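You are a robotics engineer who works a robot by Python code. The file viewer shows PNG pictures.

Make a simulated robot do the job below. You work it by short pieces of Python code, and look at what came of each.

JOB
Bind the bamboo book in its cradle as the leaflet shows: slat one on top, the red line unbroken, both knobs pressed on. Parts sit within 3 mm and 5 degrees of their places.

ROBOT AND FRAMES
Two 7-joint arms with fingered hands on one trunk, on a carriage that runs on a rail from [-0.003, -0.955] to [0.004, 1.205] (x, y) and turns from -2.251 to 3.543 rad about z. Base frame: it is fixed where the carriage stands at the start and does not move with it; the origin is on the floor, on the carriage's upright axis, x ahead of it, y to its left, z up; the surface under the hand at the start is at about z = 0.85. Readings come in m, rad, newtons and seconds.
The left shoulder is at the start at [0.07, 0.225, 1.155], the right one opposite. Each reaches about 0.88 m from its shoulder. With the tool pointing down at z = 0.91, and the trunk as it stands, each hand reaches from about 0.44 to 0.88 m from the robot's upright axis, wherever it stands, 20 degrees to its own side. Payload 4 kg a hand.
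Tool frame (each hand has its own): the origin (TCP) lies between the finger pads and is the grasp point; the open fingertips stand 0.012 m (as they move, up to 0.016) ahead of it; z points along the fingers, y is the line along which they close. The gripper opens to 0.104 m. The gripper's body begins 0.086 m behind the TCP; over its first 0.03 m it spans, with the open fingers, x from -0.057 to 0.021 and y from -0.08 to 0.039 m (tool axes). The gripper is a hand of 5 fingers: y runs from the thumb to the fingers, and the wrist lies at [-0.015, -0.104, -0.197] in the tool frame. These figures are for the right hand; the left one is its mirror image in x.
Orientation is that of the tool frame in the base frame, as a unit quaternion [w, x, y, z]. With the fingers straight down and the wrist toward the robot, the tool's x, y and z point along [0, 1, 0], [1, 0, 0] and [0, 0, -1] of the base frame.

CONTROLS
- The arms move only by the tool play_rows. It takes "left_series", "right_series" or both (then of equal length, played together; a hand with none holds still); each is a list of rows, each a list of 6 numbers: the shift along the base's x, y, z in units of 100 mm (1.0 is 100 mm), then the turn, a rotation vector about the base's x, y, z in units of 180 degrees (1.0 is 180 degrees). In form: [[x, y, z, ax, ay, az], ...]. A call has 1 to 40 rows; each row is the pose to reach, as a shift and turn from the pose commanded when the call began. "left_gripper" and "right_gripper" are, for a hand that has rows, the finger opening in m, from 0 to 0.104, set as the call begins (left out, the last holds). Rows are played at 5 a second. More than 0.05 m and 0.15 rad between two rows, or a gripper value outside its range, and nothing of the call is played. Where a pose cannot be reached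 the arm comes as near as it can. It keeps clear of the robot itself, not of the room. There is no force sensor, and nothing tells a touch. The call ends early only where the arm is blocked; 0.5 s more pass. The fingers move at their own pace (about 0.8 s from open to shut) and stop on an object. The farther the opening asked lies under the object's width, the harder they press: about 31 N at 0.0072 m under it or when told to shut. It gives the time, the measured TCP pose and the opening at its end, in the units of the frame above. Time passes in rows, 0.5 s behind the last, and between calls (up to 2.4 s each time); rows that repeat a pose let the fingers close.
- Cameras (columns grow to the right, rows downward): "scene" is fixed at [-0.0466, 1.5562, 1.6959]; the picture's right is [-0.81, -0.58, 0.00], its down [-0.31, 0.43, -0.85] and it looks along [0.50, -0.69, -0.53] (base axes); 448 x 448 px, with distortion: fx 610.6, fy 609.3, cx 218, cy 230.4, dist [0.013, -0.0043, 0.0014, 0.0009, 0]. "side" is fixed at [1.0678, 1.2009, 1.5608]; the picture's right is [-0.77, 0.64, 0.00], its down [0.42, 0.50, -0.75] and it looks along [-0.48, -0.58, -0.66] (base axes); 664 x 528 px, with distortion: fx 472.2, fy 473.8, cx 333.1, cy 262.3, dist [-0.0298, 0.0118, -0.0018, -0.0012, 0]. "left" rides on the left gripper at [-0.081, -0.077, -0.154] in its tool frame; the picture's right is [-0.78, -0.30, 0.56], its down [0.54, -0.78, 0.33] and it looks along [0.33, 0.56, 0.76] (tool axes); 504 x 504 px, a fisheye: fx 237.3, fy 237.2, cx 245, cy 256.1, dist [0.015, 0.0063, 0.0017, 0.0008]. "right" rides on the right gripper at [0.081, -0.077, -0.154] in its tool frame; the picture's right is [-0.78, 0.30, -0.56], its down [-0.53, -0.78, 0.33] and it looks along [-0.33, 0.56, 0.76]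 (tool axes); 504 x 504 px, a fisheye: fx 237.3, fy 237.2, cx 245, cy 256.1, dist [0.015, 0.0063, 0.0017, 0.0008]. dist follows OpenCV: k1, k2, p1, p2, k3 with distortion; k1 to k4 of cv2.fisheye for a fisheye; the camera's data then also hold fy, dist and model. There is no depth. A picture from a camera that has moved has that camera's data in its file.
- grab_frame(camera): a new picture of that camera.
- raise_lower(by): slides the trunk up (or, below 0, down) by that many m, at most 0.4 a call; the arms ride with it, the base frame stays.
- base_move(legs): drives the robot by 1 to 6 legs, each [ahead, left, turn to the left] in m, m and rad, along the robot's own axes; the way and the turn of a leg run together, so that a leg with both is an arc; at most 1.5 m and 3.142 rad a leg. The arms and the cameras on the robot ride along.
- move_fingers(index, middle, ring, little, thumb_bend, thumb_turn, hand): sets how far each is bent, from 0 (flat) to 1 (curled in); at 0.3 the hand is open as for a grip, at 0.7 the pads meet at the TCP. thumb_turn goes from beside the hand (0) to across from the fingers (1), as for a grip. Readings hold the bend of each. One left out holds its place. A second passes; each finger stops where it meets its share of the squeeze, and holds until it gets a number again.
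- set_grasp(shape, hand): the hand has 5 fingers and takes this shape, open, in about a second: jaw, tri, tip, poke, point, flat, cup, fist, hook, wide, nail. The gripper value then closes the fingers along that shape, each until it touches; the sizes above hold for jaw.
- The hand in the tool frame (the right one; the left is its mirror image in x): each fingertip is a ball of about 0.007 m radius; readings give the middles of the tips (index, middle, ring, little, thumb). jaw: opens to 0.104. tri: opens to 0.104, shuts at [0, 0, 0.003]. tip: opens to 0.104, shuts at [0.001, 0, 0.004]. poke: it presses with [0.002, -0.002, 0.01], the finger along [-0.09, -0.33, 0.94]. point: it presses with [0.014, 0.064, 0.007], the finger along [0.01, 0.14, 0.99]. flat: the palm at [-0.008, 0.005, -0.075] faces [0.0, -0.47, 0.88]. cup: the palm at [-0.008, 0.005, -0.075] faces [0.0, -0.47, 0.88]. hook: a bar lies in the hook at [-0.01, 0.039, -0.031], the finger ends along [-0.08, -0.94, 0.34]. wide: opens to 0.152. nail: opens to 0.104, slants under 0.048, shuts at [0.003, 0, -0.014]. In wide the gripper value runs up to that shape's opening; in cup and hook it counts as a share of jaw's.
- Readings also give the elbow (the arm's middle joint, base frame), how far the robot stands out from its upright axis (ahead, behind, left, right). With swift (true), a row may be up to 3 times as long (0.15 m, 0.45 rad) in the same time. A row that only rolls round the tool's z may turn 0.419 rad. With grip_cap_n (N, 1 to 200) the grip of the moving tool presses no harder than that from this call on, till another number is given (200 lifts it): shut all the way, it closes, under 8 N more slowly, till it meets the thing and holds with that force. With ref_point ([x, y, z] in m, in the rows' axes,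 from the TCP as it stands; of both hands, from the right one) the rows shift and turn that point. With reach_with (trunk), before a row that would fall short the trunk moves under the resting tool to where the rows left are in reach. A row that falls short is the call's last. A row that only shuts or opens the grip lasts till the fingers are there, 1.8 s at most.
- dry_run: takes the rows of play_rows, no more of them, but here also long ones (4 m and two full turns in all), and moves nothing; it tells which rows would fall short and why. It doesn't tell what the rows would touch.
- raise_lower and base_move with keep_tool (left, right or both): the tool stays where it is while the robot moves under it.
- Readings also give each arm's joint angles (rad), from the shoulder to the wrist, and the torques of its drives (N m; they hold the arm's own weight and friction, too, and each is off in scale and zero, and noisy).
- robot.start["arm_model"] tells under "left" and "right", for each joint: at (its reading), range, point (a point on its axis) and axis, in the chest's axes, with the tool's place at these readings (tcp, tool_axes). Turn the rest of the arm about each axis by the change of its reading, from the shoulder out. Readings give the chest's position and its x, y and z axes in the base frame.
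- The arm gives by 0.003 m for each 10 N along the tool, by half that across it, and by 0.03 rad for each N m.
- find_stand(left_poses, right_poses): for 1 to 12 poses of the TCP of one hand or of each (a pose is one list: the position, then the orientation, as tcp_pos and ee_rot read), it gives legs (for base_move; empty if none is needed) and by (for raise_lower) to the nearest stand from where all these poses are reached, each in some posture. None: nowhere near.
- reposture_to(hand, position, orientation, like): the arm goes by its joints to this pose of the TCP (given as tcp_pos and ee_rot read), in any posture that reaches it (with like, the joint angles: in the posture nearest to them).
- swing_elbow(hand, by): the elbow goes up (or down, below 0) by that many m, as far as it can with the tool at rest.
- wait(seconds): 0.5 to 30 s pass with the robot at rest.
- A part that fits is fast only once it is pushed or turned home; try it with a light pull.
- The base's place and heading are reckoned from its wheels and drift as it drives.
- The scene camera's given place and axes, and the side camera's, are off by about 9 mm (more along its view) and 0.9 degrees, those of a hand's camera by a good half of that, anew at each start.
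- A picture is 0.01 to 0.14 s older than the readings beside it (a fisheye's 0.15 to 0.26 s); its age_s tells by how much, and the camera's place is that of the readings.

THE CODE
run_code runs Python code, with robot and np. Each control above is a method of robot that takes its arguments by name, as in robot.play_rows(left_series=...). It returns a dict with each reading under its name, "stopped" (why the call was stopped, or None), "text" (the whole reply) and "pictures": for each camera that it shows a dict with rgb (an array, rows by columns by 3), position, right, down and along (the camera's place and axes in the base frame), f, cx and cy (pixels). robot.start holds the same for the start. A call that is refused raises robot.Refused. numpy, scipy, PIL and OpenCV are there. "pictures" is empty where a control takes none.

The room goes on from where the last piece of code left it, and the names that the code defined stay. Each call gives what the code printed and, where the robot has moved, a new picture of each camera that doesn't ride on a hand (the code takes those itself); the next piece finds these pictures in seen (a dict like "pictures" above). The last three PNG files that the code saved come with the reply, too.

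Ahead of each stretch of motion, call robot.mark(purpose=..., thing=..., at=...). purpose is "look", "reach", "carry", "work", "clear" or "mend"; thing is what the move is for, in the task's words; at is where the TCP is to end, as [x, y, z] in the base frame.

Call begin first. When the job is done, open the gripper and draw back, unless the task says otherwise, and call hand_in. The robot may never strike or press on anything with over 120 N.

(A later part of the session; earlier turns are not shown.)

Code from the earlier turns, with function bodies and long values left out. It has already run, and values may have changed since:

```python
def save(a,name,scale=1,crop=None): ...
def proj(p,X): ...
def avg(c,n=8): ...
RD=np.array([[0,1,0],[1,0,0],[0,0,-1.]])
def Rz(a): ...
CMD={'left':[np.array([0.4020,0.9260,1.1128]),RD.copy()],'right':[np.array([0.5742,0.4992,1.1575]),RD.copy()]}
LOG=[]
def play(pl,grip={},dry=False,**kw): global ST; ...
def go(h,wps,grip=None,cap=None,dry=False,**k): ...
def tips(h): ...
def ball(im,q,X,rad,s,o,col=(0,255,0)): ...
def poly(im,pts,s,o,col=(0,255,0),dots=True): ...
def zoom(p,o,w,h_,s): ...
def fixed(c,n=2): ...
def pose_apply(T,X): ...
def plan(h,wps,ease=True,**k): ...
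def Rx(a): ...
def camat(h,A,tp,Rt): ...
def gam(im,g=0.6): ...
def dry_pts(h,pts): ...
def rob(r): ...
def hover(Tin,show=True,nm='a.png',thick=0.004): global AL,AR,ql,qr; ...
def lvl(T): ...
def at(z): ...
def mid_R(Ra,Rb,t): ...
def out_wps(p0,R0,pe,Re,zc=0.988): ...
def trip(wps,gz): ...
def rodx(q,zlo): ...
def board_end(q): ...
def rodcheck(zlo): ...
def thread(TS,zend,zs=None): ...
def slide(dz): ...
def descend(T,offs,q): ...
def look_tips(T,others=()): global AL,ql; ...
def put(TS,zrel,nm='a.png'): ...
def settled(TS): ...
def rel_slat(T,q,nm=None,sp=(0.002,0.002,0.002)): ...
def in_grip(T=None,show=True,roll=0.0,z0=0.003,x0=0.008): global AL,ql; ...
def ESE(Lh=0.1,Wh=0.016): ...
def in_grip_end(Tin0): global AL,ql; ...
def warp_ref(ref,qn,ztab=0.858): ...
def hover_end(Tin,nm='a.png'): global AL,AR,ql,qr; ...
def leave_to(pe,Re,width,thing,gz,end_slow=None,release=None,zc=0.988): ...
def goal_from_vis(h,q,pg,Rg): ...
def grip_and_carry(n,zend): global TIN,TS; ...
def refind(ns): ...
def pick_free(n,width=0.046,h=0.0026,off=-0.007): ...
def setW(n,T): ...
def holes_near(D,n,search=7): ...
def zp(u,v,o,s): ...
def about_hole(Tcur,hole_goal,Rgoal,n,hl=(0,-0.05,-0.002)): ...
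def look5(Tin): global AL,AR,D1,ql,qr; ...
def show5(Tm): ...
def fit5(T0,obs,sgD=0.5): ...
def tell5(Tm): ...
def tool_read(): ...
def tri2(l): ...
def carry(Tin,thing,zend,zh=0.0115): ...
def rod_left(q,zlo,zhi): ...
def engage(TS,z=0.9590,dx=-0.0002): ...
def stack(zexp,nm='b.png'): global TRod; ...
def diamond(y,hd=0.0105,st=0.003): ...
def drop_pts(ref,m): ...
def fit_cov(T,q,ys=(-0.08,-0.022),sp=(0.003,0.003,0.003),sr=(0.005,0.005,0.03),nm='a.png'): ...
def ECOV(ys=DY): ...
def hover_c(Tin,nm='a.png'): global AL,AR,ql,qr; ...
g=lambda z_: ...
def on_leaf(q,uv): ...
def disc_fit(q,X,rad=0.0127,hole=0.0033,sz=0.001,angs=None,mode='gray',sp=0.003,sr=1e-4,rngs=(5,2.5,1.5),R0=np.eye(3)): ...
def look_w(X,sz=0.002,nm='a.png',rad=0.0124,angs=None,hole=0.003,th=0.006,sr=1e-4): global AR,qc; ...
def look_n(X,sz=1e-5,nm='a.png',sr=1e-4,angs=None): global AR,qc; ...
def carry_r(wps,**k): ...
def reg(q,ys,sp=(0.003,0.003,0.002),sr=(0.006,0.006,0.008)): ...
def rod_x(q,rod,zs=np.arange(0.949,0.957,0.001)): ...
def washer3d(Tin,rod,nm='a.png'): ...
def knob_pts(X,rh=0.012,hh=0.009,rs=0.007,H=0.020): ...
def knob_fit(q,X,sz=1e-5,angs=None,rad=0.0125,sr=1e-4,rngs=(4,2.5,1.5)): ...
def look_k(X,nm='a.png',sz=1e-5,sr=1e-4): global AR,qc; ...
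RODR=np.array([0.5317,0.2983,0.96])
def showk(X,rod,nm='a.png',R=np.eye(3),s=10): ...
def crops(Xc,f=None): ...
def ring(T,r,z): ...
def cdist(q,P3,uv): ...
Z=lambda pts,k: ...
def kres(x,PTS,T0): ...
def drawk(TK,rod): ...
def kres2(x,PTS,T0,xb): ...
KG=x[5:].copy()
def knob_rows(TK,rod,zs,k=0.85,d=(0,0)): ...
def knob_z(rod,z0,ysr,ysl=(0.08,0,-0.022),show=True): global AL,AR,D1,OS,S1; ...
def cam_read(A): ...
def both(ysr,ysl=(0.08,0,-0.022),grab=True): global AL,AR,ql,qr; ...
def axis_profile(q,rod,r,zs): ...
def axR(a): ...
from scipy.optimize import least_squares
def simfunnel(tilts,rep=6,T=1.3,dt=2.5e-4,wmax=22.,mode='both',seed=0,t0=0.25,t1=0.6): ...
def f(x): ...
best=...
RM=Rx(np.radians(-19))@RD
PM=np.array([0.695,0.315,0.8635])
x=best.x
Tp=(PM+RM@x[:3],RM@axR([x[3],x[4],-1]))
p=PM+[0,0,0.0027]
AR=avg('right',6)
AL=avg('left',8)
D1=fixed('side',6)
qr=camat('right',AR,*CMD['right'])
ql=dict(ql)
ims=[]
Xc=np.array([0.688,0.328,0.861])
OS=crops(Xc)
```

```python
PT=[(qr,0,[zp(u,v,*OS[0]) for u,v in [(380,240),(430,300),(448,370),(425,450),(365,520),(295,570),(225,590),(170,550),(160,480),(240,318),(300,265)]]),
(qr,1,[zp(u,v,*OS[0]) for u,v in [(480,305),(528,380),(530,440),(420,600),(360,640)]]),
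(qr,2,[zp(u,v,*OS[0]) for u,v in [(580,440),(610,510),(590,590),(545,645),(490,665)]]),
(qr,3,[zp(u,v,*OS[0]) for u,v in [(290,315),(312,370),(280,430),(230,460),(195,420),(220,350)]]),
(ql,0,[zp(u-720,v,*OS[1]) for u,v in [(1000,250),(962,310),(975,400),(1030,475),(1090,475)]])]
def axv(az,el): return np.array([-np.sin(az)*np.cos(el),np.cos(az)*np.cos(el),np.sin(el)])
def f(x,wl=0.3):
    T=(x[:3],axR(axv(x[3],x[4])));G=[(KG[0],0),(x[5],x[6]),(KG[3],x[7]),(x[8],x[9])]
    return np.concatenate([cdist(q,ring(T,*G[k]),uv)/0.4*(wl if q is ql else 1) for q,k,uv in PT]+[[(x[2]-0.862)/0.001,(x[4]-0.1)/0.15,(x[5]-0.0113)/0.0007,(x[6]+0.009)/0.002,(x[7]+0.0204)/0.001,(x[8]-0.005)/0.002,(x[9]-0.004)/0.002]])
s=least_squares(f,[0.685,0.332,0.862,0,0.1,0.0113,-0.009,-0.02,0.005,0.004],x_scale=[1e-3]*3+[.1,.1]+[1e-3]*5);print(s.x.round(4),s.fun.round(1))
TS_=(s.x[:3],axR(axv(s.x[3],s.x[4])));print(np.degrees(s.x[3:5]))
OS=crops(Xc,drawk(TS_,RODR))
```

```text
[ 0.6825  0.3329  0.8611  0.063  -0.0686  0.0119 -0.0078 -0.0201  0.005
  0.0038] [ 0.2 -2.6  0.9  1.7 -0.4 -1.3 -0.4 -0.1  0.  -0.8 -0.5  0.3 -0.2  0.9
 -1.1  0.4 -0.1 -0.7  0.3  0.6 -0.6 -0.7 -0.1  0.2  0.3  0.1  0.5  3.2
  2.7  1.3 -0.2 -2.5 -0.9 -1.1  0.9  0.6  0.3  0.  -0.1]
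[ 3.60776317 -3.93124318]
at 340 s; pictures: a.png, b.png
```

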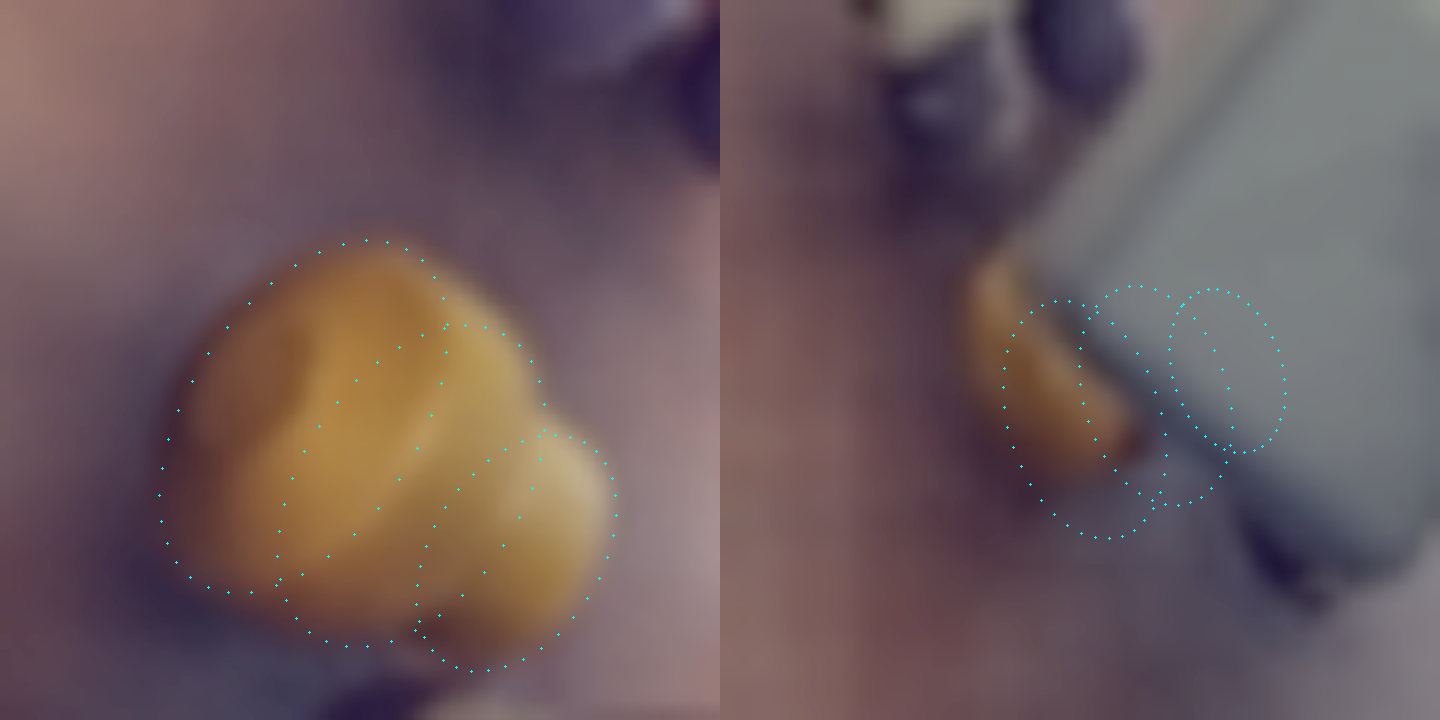

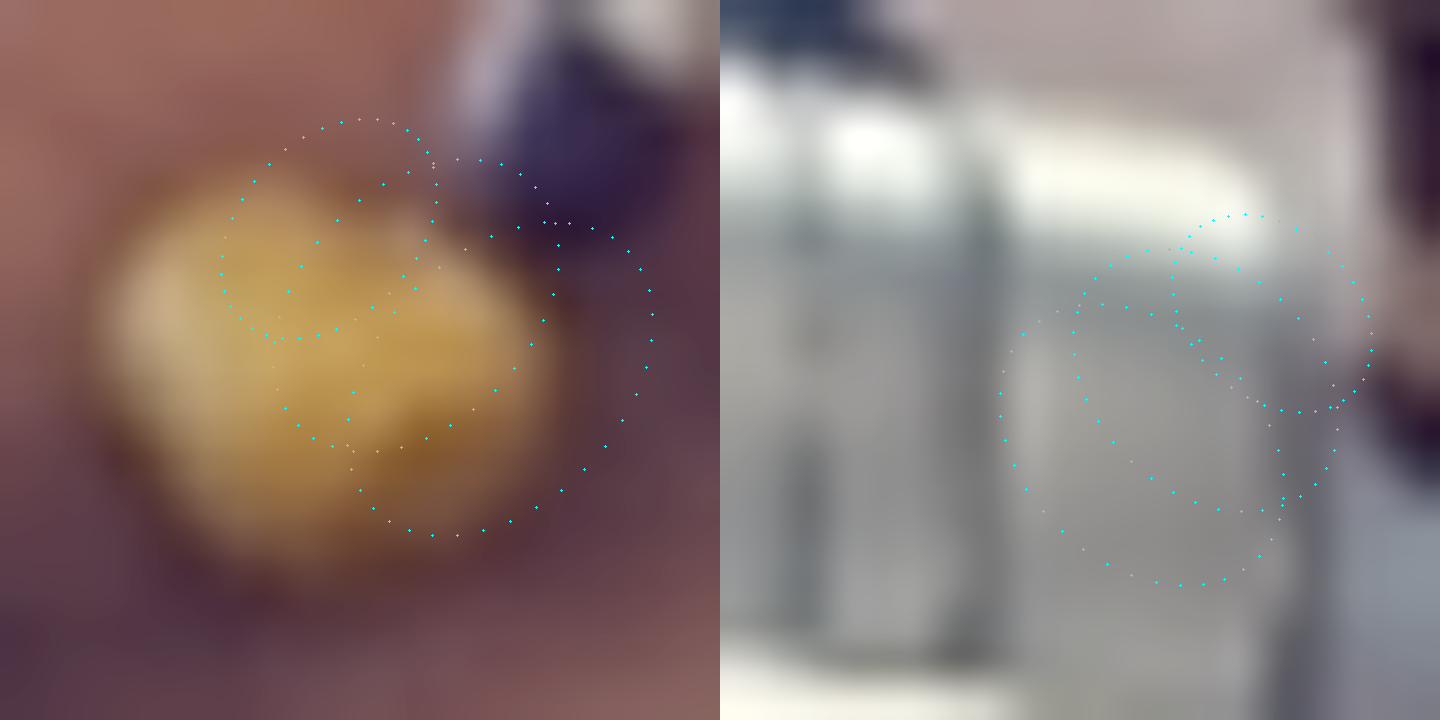

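```python
for t,d in LOG:
    if 'right' in d and d['right'][0][2]<0.875 and t>250:
        p,R_,rp,_=d['right'];print(t,p.round(4),((rp-p)*1000).round(1),R_[:,2].round(2))
a,b=CMD['right'];ims=[]
for q,w_,s_ in ((qr,120,6),(ql,60,12),(D1,48,15)):
    c0=proj(q,np.array([0.695,0.315,0.86])).astype(int);o=(c0[0]-w_//2,c0[1]-w_//2);im=gam(zoom(q,o,w_,w_,s_),0.7)
    for t_ in tips('right')[[0,1,4]]: ball(im,q,a+b@t_,0.007,s_,o,(255,255,0))
    poly(im,proj(q,ring(TS_,KG[0],0)[::20]),s_,o,(0,255,255));ims.append(im)
save(np.hstack(ims[:2]),'a.png');save(ims[2],'b.png')
```

```text
274.7 [0.5124 0.151  0.8604] [ 0.4 -1.7  1.7] [ 0.02  0.   -1.  ]
276.3 [0.5124 0.151  0.8604] [-0.1 -1.3  2. ] [ 0.02  0.   -1.  ]
278.6 [0.5124 0.151  0.8679] [0.2 0.3 0.3] [ 0.02  0.   -1.  ]
279.7 [0.5124 0.151  0.8679] [0.1 0.2 0.4] [ 0.02  0.   -1.  ]
284.9 [0.5124 0.1455 0.841 ] [-0.6 -0.1  2.6] [ 0.  0. -1.]
285.7 [0.5124 0.1455 0.841 ] [-0.5  0.1  2.6] [ 0.  0. -1.]
287.8 [0.5124 0.1455 0.859 ] [-0.2 -0.2 -0.9] [ 0.  0. -1.]
300.7 [0.4734 0.2873 0.8412] [ 0.2 -1.1  1.7] [ 0.  0. -1.]
301.5 [0.4734 0.2873 0.8412] [ 0.2 -1.3  1.6] [ 0.  0. -1.]
302.8 [0.4734 0.2873 0.8592] [-0.6  0.  -0.4] [ 0.  0. -1.]
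319.3 [0.6294 0.138  0.8682] [ 0.4 -0.2  0.5] [ 0.  0. -1.]
320.9 [0.6294 0.138  0.8682] [ 0.4 -0.3  0.5] [ 0.  0. -1.]
335.3 [0.7    0.315  0.8665] [-0.4  0.6 -0.4] [ 0.16  0.62 -0.77]
338.5 [0.695  0.315  0.8635] [-0.3  0.8  2.5] [-0.   -0.33 -0.95]
339.6 [0.695  0.315  0.8662] [-0.5 -0.6 -0.6] [ 0.   -0.33 -0.95]
at 340 s; pictures: a.png, b.png
```

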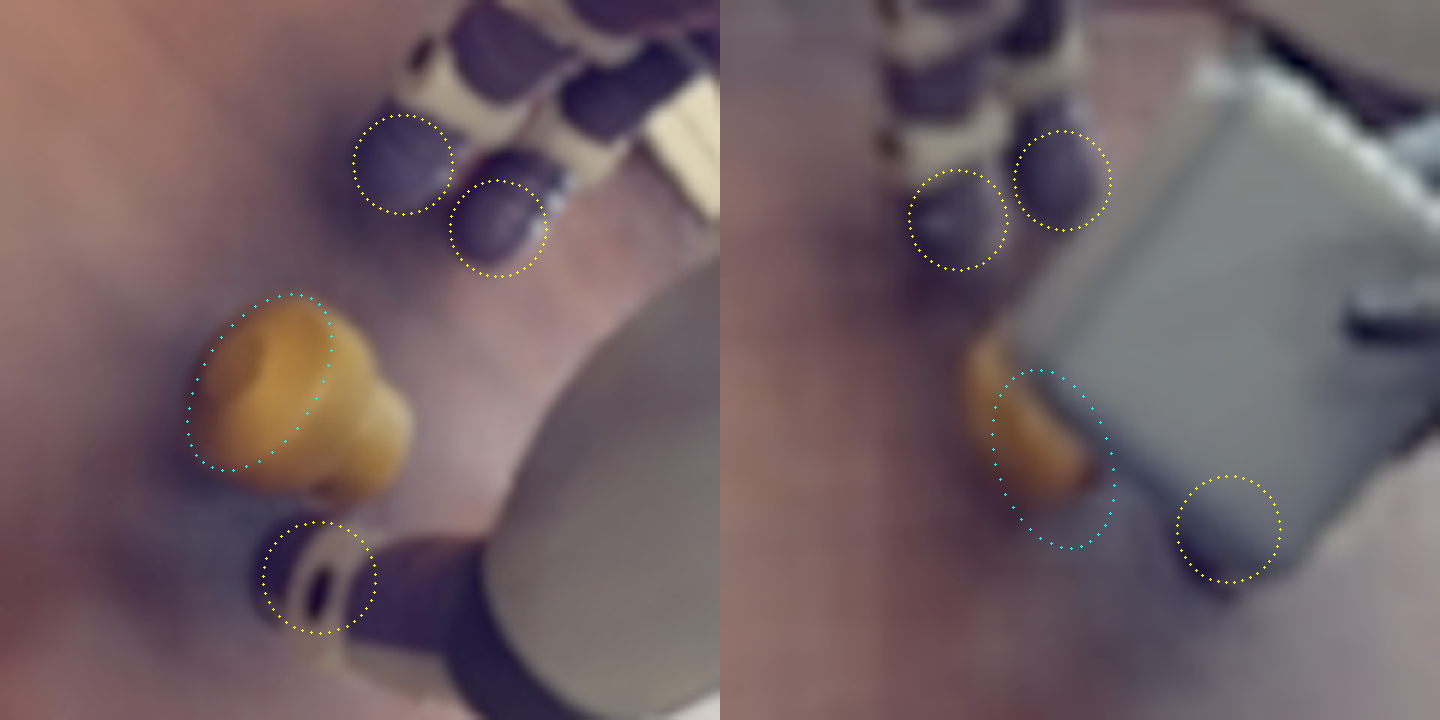

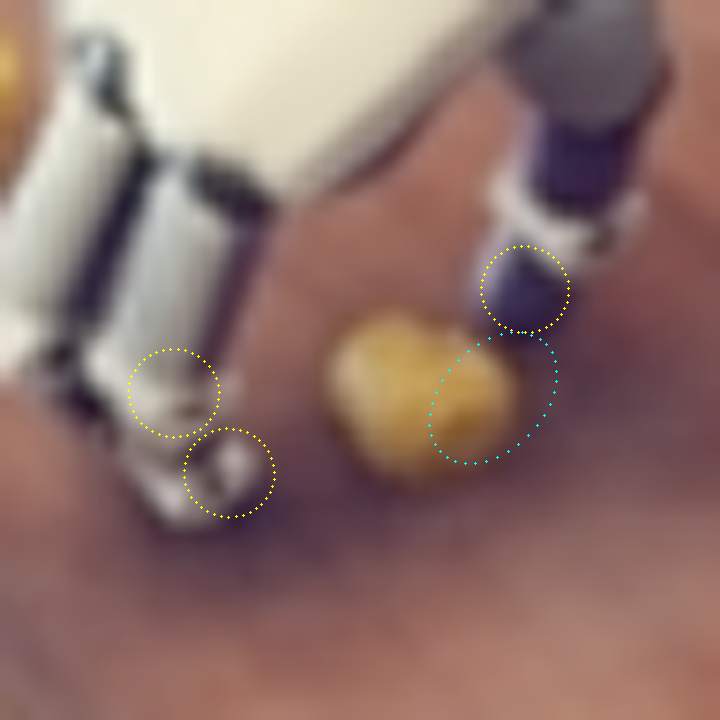

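```python
r0=robot.grab_frame(camera='right');print(r0['t'],r0['pictures']['right'].get('age_s'))
AR=avg('right',6);AL=avg('left',8);D1=fixed('side',6);S1=fixed('scene',8)
qr=camat('right',AR,*CMD['right']);ql=dict(ql);ql.pop('g',None);ql['rgb']=AL['rgb']
a,b=CMD['right'];ims=[]
for q,w_,s_ in ((qr,120,6),(ql,60,12),(D1,48,15)):
    c0=proj(q,np.array([0.695,0.315,0.86])).astype(int);o=(c0[0]-w_//2,c0[1]-w_//2);im=gam(zoom(q,o,w_,w_,s_),0.7)
    poly(im,proj(q,ring(TS_,KG[0],0)[::20]),s_,o,(0,255,255));ims.append(im)
save(np.hstack(ims[:2]),'a.png');save(ims[2],'b.png')
```

```text
Traceback (most recent call last):
  File "code185", line 1, in <module>
    r0=robot.grab_frame(camera='right');print(r0['t'],r0['pictures']['right'].get('age_s'))
                                              ~~^^^^^
KeyError: 't'
at 340 s; pictures: none, as the robot has not moved
```

```python
print(r0['text'],r0['pictures']['right'].get('age_s'))
AR=avg('right',6);AL=avg('left',8);D1=fixed('side',6);S1=fixed('scene',8)
qr=camat('right',AR,*CMD['right']);ql=dict(ql);ql.pop('g',None);ql['rgb']=AL['rgb']
a,b=CMD['right'];ims=[]
for q,w_,s_ in ((qr,120,6),(ql,60,12),(D1,48,15)):
    c0=proj(q,np.array([0.695,0.315,0.86])).astype(int);o=(c0[0]-w_//2,c0[1]-w_//2);im=gam(zoom(q,o,w_,w_,s_),0.7)
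    poly(im,proj(q,ring(TS_,KG[0],0)[::20]),s_,o,(0,255,255));ims.append(im)
save(np.hstack(ims[:2]),'a.png');save(ims[2],'b.png')
```

```text
taken 0.234
at 340 s; pictures: a.png, b.png
```

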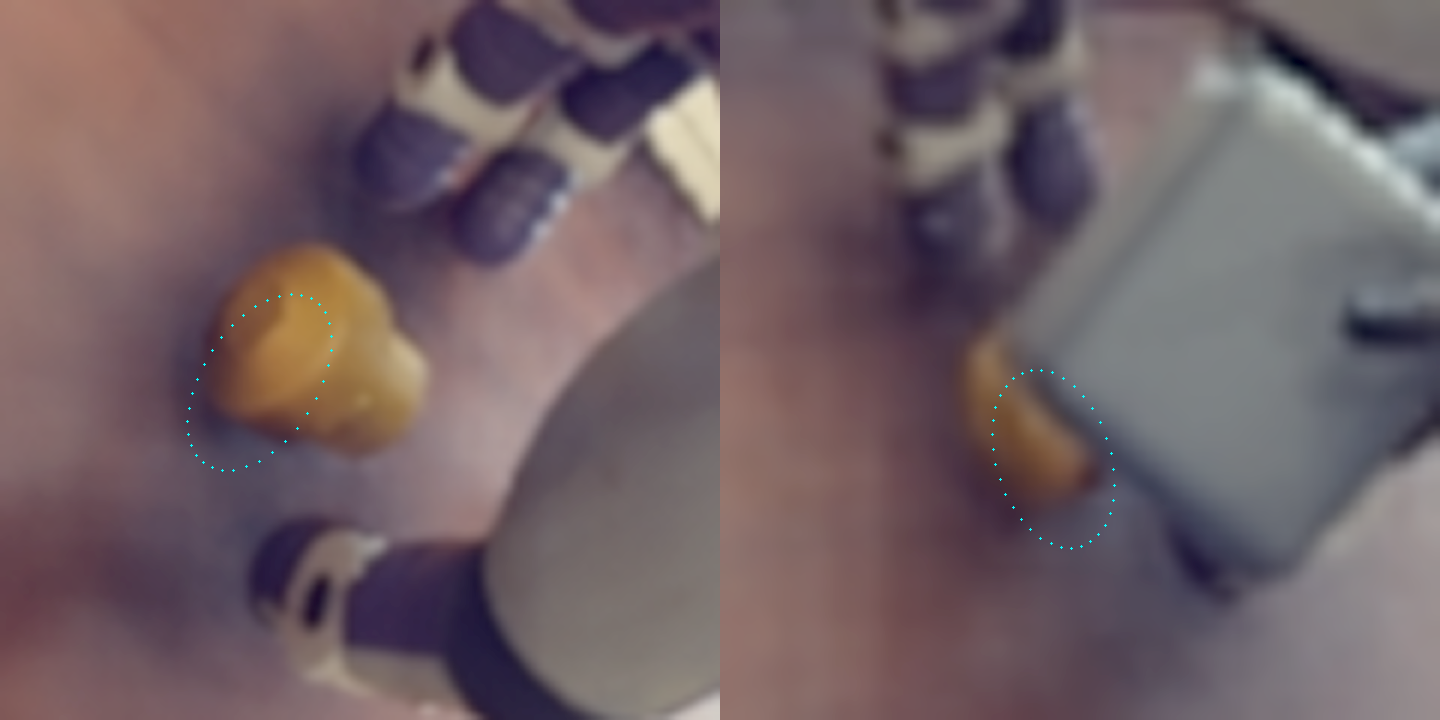

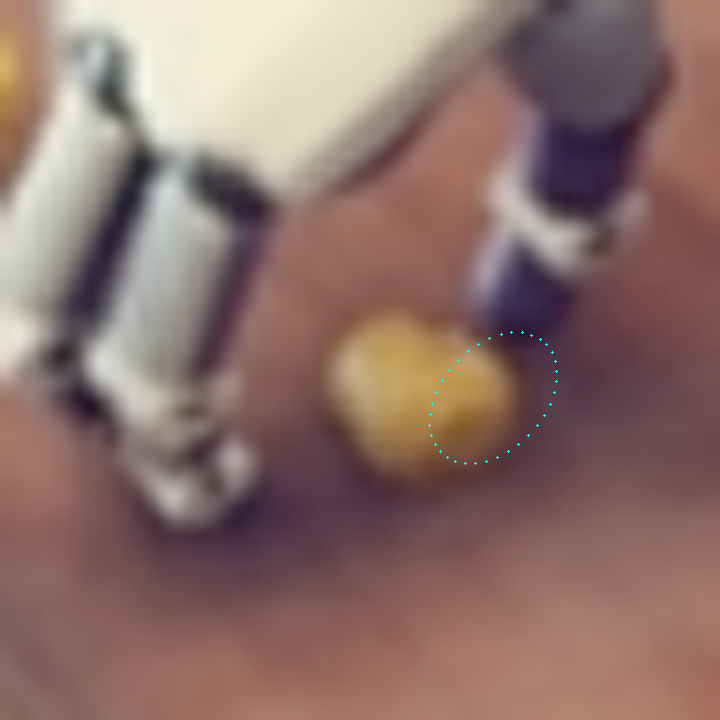

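```python
Xc=np.array([0.690,0.326,0.862])
OS=crops(Xc);print(OS)
```

```text
[((np.int64(198), np.int64(268)), 12), ((np.int64(322), np.int64(232)), 16), ((np.int64(213), np.int64(220)), 36), ((np.int64(256), np.int64(212)), 36)]
at 340 s; pictures: a.png, b.png
```

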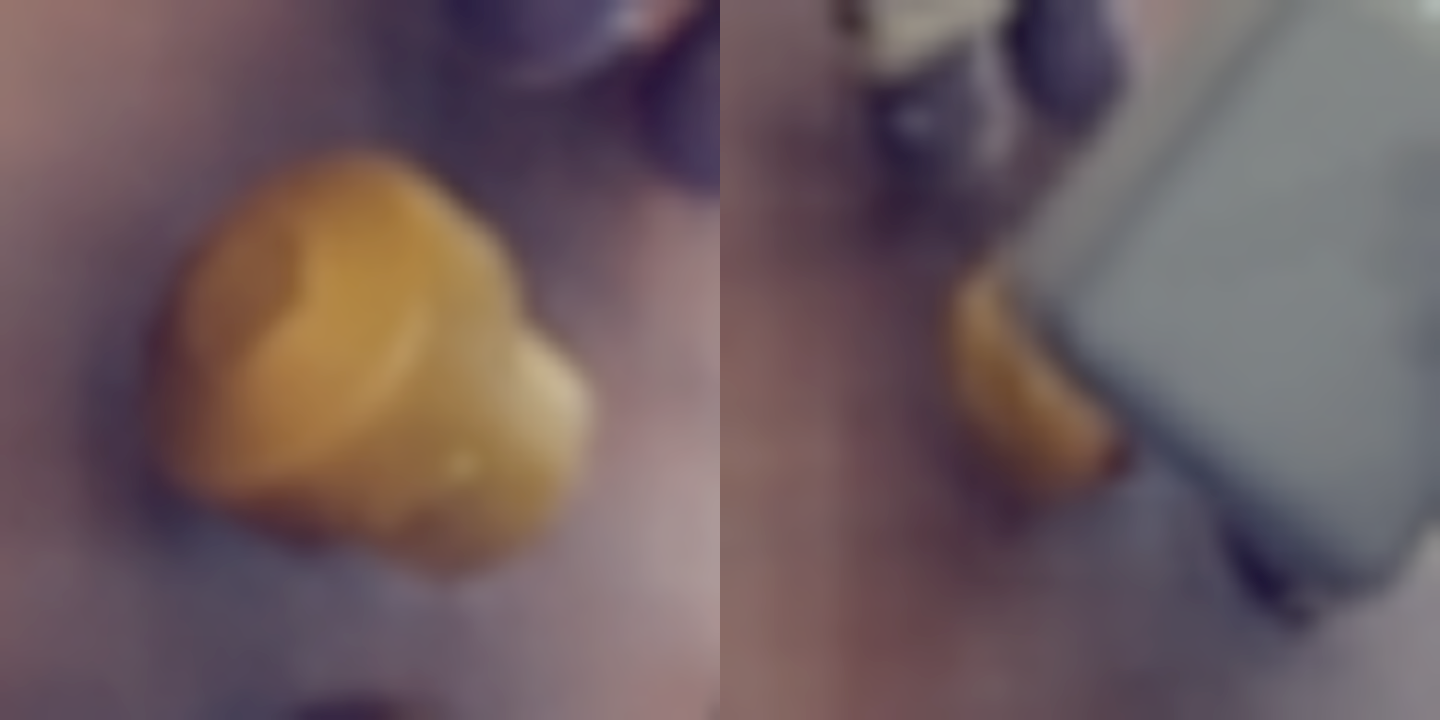

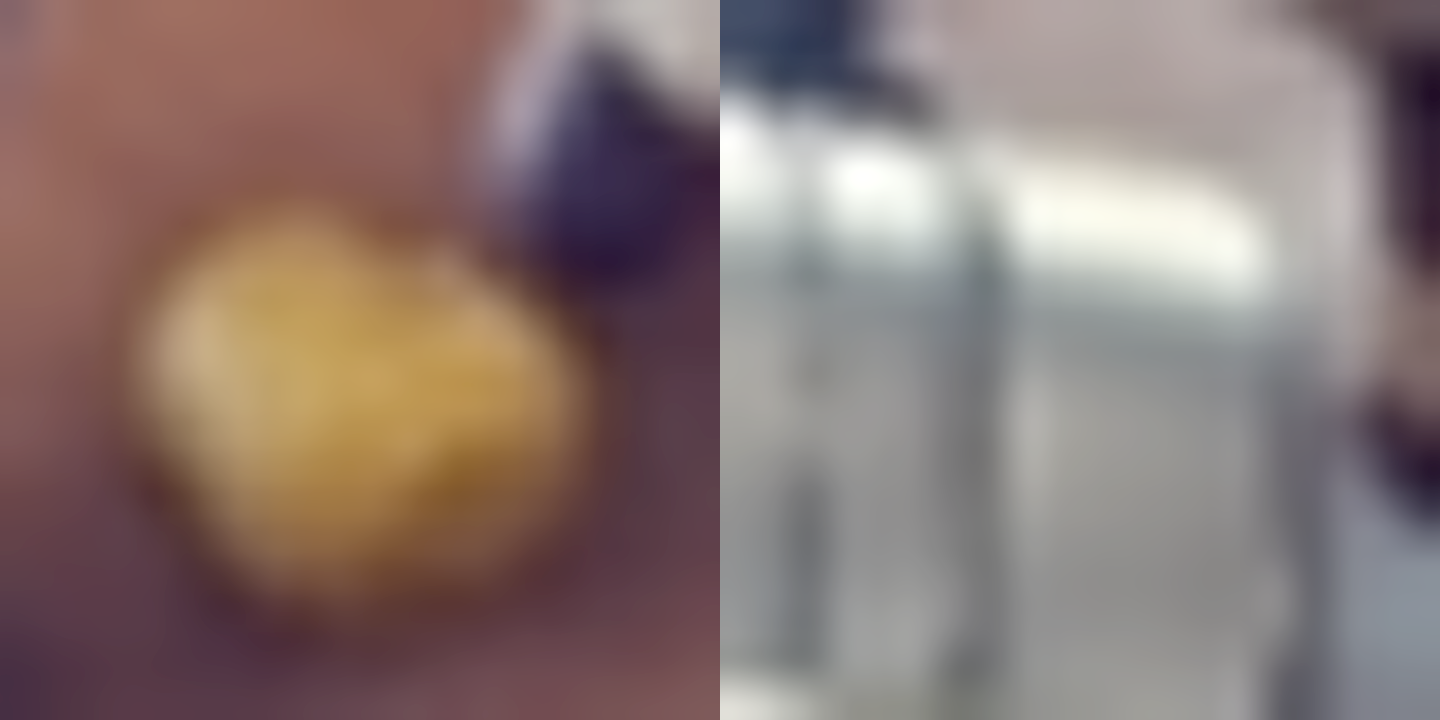

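```python
PT=[(qr,0,[zp(u,v,*OS[0]) for u,v in [(365,150),(415,200),(433,280),(410,365),(350,435),(280,480),(215,497),(160,455),(146,380),(205,240),(280,175)]]),
(qr,1,[zp(u,v,*OS[0]) for u,v in [(480,220),(516,285),(520,340),(390,515),(320,545)]]),
(qr,2,[zp(u,v,*OS[0]) for u,v in [(570,355),(596,415),(578,500),(525,560),(460,582)]]),
(qr,3,[zp(u,v,*OS[0]) for u,v in [(280,222),(302,275),(270,335),(220,365),(185,330),(210,260)]]),
(ql,0,[zp(u-720,v,*OS[1]) for u,v in [(980,268),(945,325),(958,415),(1010,488),(1075,492)]])]
def f(x,wl=0.3):
    T=(x[:3],axR(axv(x[3],x[4])));G=[(KG[0],0),(x[5],x[6]),(KG[3],x[7]),(x[8],x[9])]
    return np.concatenate([cdist(q,ring(T,*G[k]),uv)/0.4*(wl if q is ql else 1) for q,k,uv in PT]+[[(x[2]-0.8625)/0.002,(x[4])/0.1,(x[5]-0.0118)/0.0007,(x[6]+0.009)/0.002,(x[7]+0.0204)/0.001,(x[8]-0.005)/0.002,(x[9]-0.004)/0.002]])
s=least_squares(f,[0.69,0.332,0.862,0,0.0,0.0118,-0.009,-0.02,0.005,0.004],x_scale=[1e-3]*3+[.1,.1]+[1e-3]*5);print(s.x.round(4),s.fun.round(1))
TS_=(s.x[:3],axR(axv(s.x[3],s.x[4])));print(np.degrees(s.x[3:5]))
OS=crops(Xc,drawk(TS_,RODR))
```

```text
[ 0.6898  0.3334  0.861   0.0871 -0.0336  0.0121 -0.0077 -0.0212  0.0049
  0.0038] [ 0.2 -2.5 -0.1  1.4  0.  -0.8  0.2 -0.6 -0.1  0.2 -0.2  0.4  0.4  1.4
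 -1.4 -0.6  0.4 -0.7  0.2  0.5  0.7 -0.1 -0.2 -0.1  0.3  0.  -0.1  0.
  0.1 -0.   0.1  0.1 -0.7 -0.3  0.5  0.6 -0.8 -0.  -0.1]
[ 4.99117829 -1.92722266]
at 340 s; pictures: a.png, b.png
```

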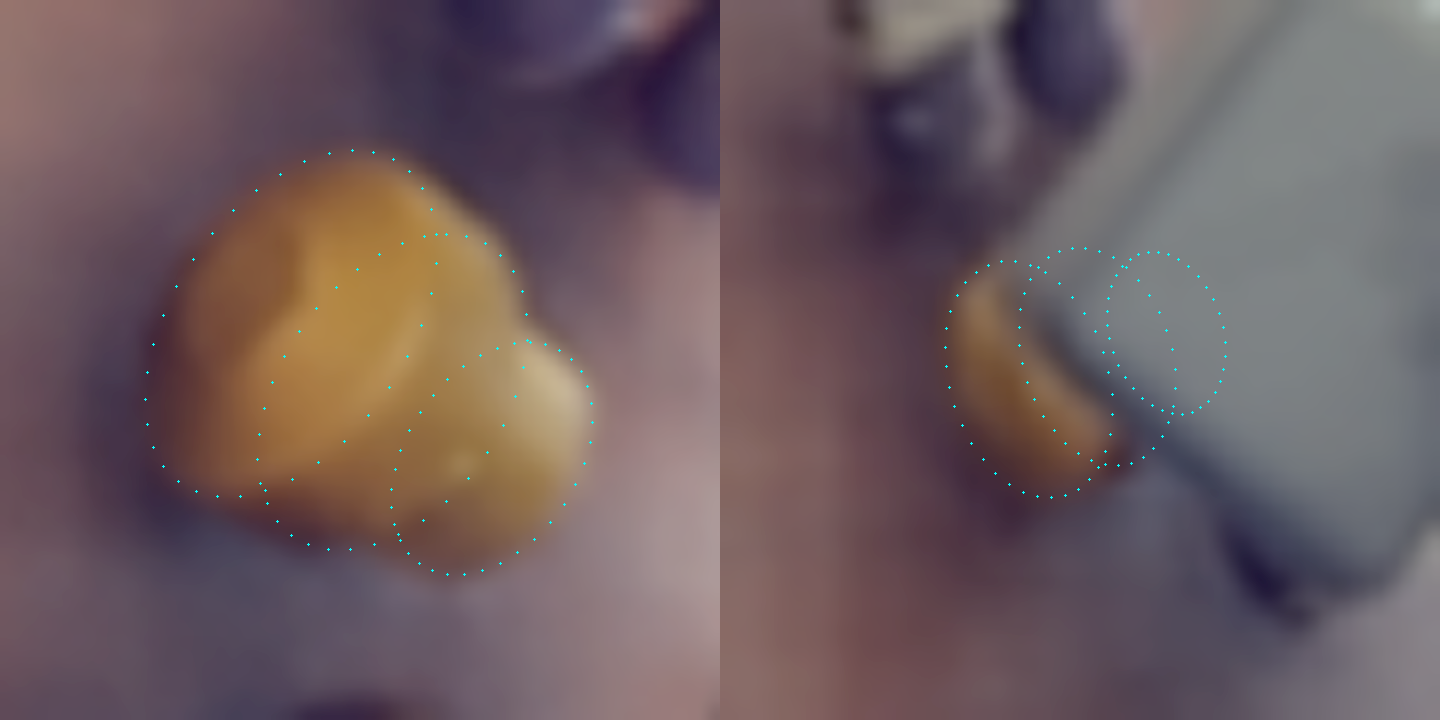

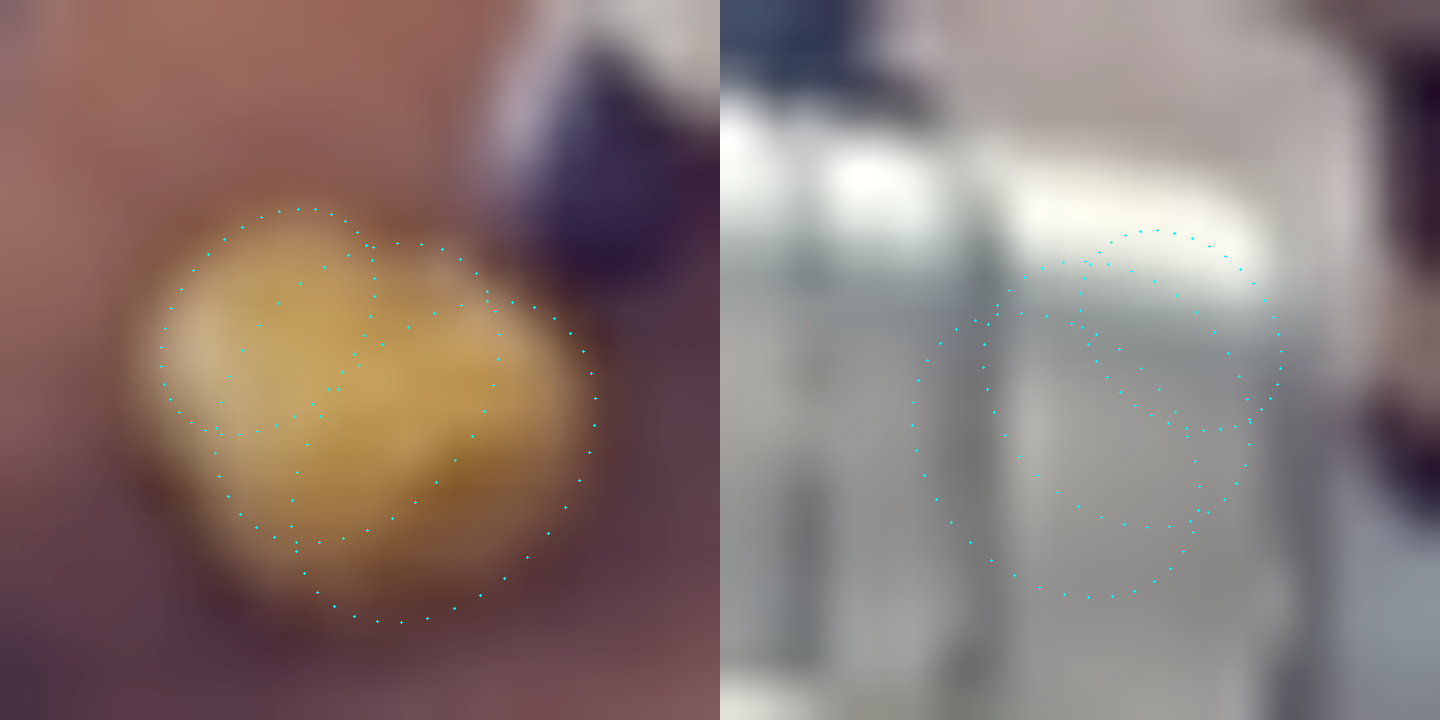

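```python
AZ=np.radians(4.5)
RG=Rz(AZ)@Rx(np.radians(-32))@RD
PH=TS_[0]-axv(AZ,0)*0.0038;PH[2]=0.8623   # middle of the head
PG=PH-RG@np.array([0.001,-0.0005,0.0035])
print(PH,PG)
RU=Rx(np.radians(58))@RD
print(dry_pts('right',[(PG-RG[:,2]*0.022,RG),(PG,RG),(PG+[0,0,0.06],mid_R(RG,RU,0.3)),(np.array([0.62,0.30,1.0]),mid_R(RG,RU,0.7)),(np.array([0.5317,0.2963,0.99]),RU),(np.array([0.5317,0.2963,0.973]),RU)]))
print('cam',PG+RG@np.array([0.081,-0.077,-0.154]))
am=robot.start['arm_model']['right'];print(np.round(am['range'],2))
```

```text
[0.69008283 0.32958492 0.8623    ] [0.69050231 0.33062771 0.86579809]
every row is in reach
right fingertips at the last pose, as now bent (base frame): [[0.56, 0.304, 0.978], [0.56, 0.294, 0.963], [0.524, 0.236, 0.981], [0.523, 0.224, 0.975], [0.501, 0.298, 0.971]]
cam [0.60194731 0.4744225  0.95347403]
[[-1.15  2.97]
 [-0.4   2.57]
 [-2.57  2.57]
 [ 0.03  2.51]
 [-2.86  2.86]
 [-2.01  2.01]
 [-3.    3.  ]]
at 340 s; pictures: scene, side
```

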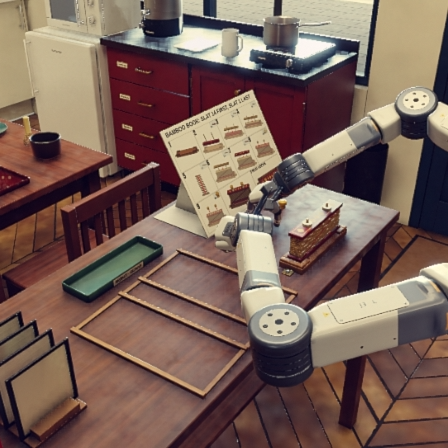

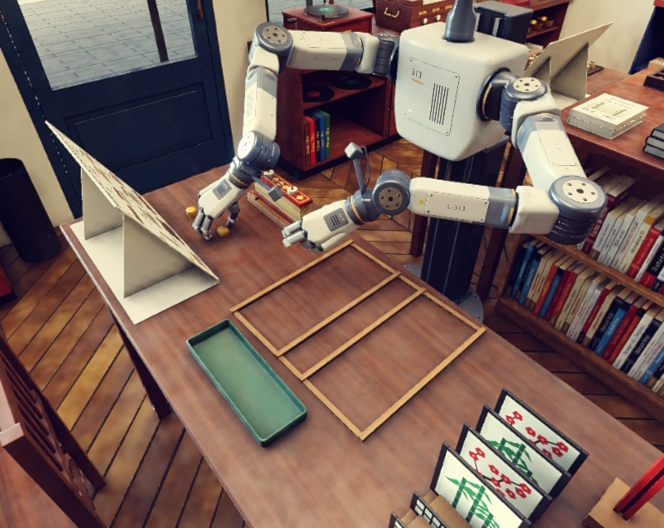

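```python
robot.mark(purpose='mend',thing='first knob: pinch its head where it lies',at=PG.round(4).tolist())
go('right',[(PG+[0,0,0.019],RG)],vmax=0.03)
r=robot.set_grasp(shape='tip',hand='right');ST=r;print(r['right_fingertips'],r['right_bend'],r['right_gripper_width'])
pl=plan('right',[(PG,RG)],vmax=0.006);pl=pl+[pl[-1]]*2
r=play({'right':pl},{'right':0.038});print(r['right_fingertips'])
AR=avg('right',6);AL=avg('left',8);D1=fixed('side',6);S1=fixed('scene',8)
qr=camat('right',AR,*CMD['right']);ql=dict(ql);ql.pop('g',None);ql['rgb']=AL['rgb']
a,b=CMD['right'];ims=[]
for q,w_,s_ in ((qr,100,7),(D1,35,20)):
    c0=proj(q,PH).astype(int);o=(c0[0]-w_//2,c0[1]-w_//2);im=gam(zoom(q,o,w_,w_,s_),0.7)
    for t_ in tips('right')[[0,4]]: ball(im,q,a+b@t_,0.007,s_,o,(255,255,0))
    for r_,z in ((0.012,0),(0.012,-0.008),(0.0085,-0.021)): poly(im,proj(q,ring(TS_,r_,z)[::20]),s_,o,(0,255,255))
    ims.append(im)
save(np.hstack(ims),'a.png')
```

```text
right t 341.4 cmd [0.6905 0.3306 0.8848] read-cmd mm [-0.4 -0.4 -0.5] mrad [1. 1. 2.] w 0.0426 stopped None
[[-0.0003, 0.058, 0.0021], [-0.0091, -0.0047, -0.0432], [-0.025, -0.0067, -0.0549], [-0.0361, -0.0087, -0.0621], [-0.0007, -0.0596, 0.0018]] [0.31, 0.91, 0.95, 0.96, 0.35, 0.98] 0.0926
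right t 343.8 cmd [0.6905 0.3306 0.8658] read-cmd mm [-0.6 -0.4 -0.4] mrad [1. 1. 2.] w 0.0383 stopped None
[[0.0001, 0.026, 0.0037], [-0.0092, -0.0042, -0.0472], [-0.025, -0.0067, -0.0549], [-0.0361, -0.0087, -0.0621], [-0.0006, -0.0275, 0.0031]]
at 344 s; pictures: scene, side, a.png
```

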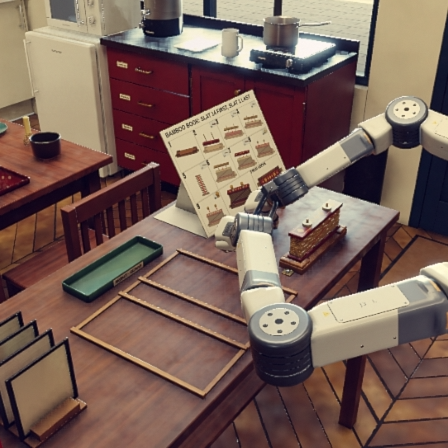

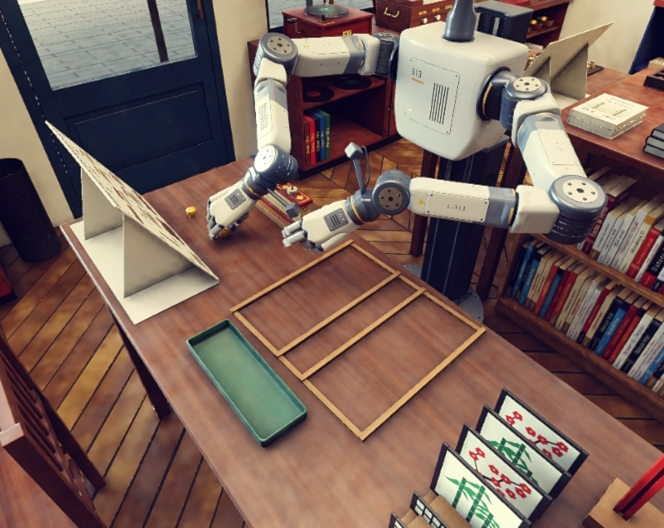

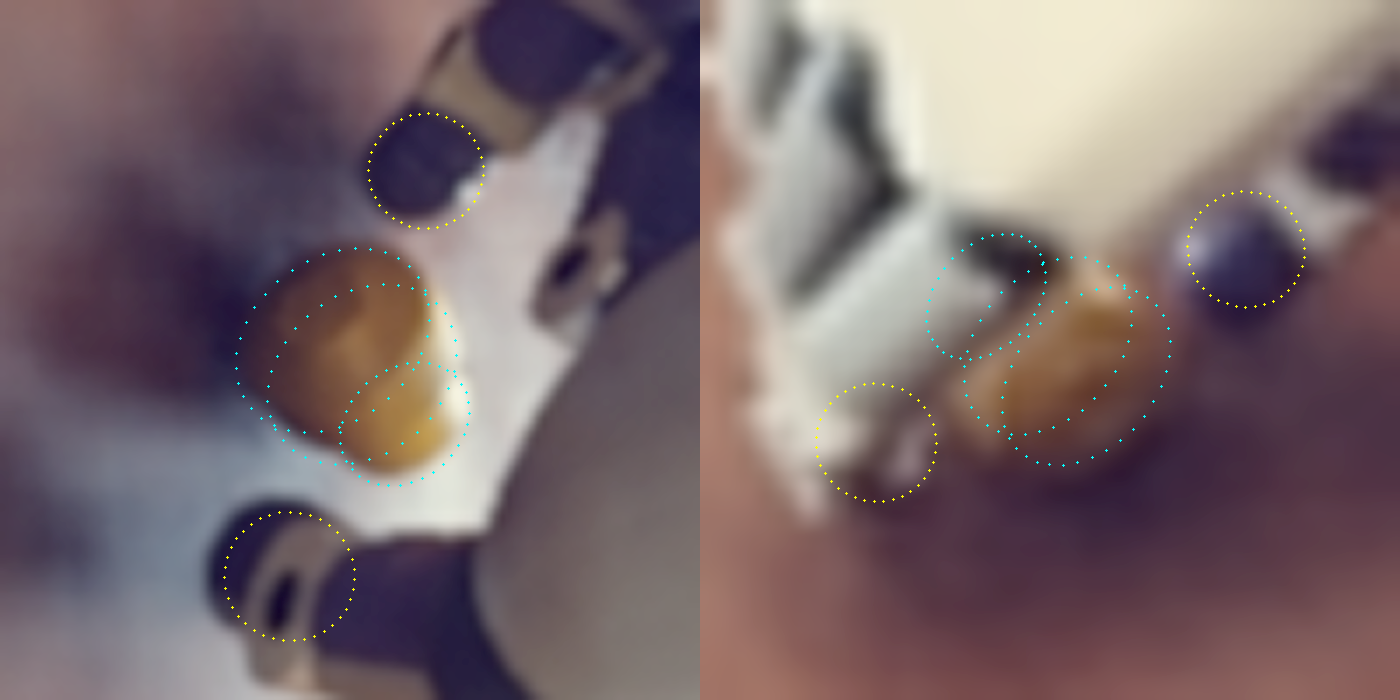

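```python
p=PG+[0.0007,0.0008,0.0]
r=play({'right':[(p,RG)]*6},{'right':0.0},grip_cap_n=10);print(tips('right')[[0,4]].tolist())
AR=avg('right',6);D1=fixed('side',6)
qr=camat('right',AR,*CMD['right'])
a,b=CMD['right'];ims=[]
for q,w_,s_ in ((qr,70,10),(D1,35,20)):
    c0=proj(q,PH).astype(int);o=(c0[0]-w_//2,c0[1]-w_//2);im=gam(zoom(q,o,w_,w_,s_),0.7)
    for t_ in tips('right')[[0,4]]: ball(im,q,a+b@t_,0.007,s_,o,(255,255,0))
    for r_,z in ((0.012,0),(0.012,-0.008),(0.0085,-0.021)): poly(im,proj(q,ring(TS_,r_,z)[::20]),s_,o,(0,255,255))
    ims.append(im)
save(np.hstack(ims),'a.png')
```

```text
right t 345.5 cmd [0.6912 0.3314 0.8658] read-cmd mm [-0.2 -0.6 -0.7] mrad [1. 1. 2.] w 0.0199 stopped None
[[-0.0002, 0.0155, 0.005], [0.0003, -0.0177, 0.0032]]
at 346 s; pictures: scene, side, a.png
```

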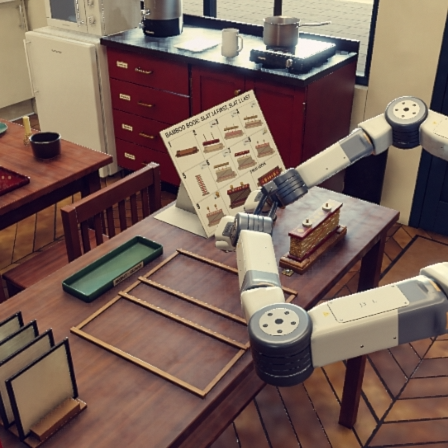

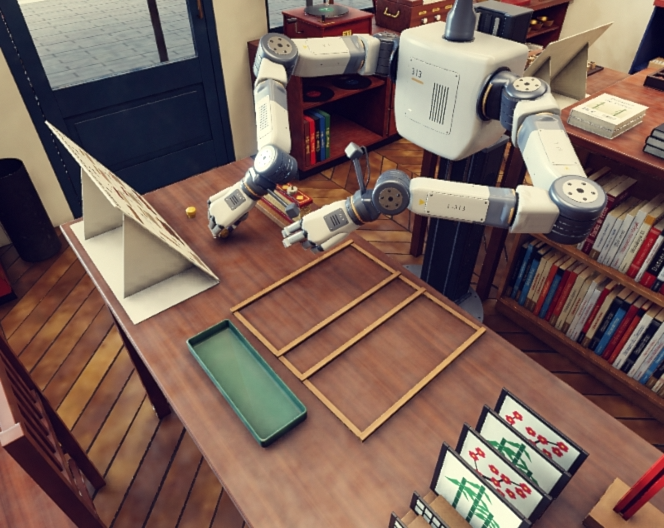

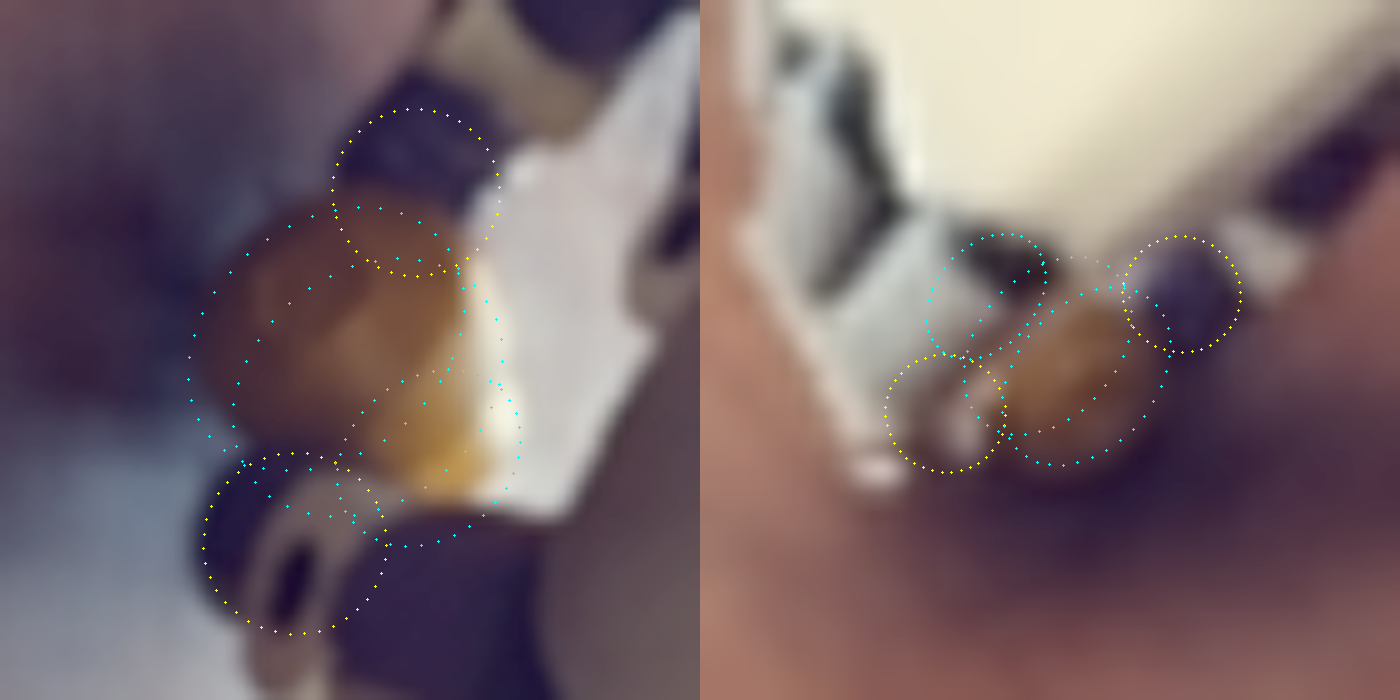

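```python
RU=Rx(np.radians(58))@RD
robot.mark(purpose='carry',thing='first knob',at=[0.5317,0.2963,0.973])
p0=CMD['right'][0].copy()
r=carry_r([(p0+[0,0,0.012],RG),(np.array([0.675,0.32,0.91]),mid_R(RG,RU,0.45))],vmax=0.035,acc=0.012)
print(tips('right')[[0,4]].tolist())
AR=avg('right',6);AL=avg('left',8);D1=fixed('side',6);S1=fixed('scene',8)
qr=camat('right',AR,*CMD['right']);ql=dict(ql);ql.pop('g',None);ql['rgb']=AL['rgb']
TI=((TS_[0]+[0.0007,0.0005,0.0008]-p0)@RG,RG.T@TS_[1])
a,b=CMD['right'];Tp=(a+b@TI[0],b@TI[1])
OS=crops(pose_apply(Tp,[0,0,-0.007]),drawk(Tp,RODR))
```

```text
right t 348.1 cmd [0.675 0.32  0.91 ] read-cmd mm [-1.8  0.1  0.3] mrad [ 3. -3. -1.] w 0.0199 stopped None
[[-0.0002, 0.0155, 0.005], [-0.0088, -0.0015, -0.0589], [0.0003, -0.0177, 0.0032]] [1.705, 0.634, -1.843, 1.552, -1.976, 0.883, -2.011]
[[-0.0002, 0.0155, 0.005], [0.0003, -0.0177, 0.0032]]
at 348 s; pictures: scene, side, a.png, b.png
```

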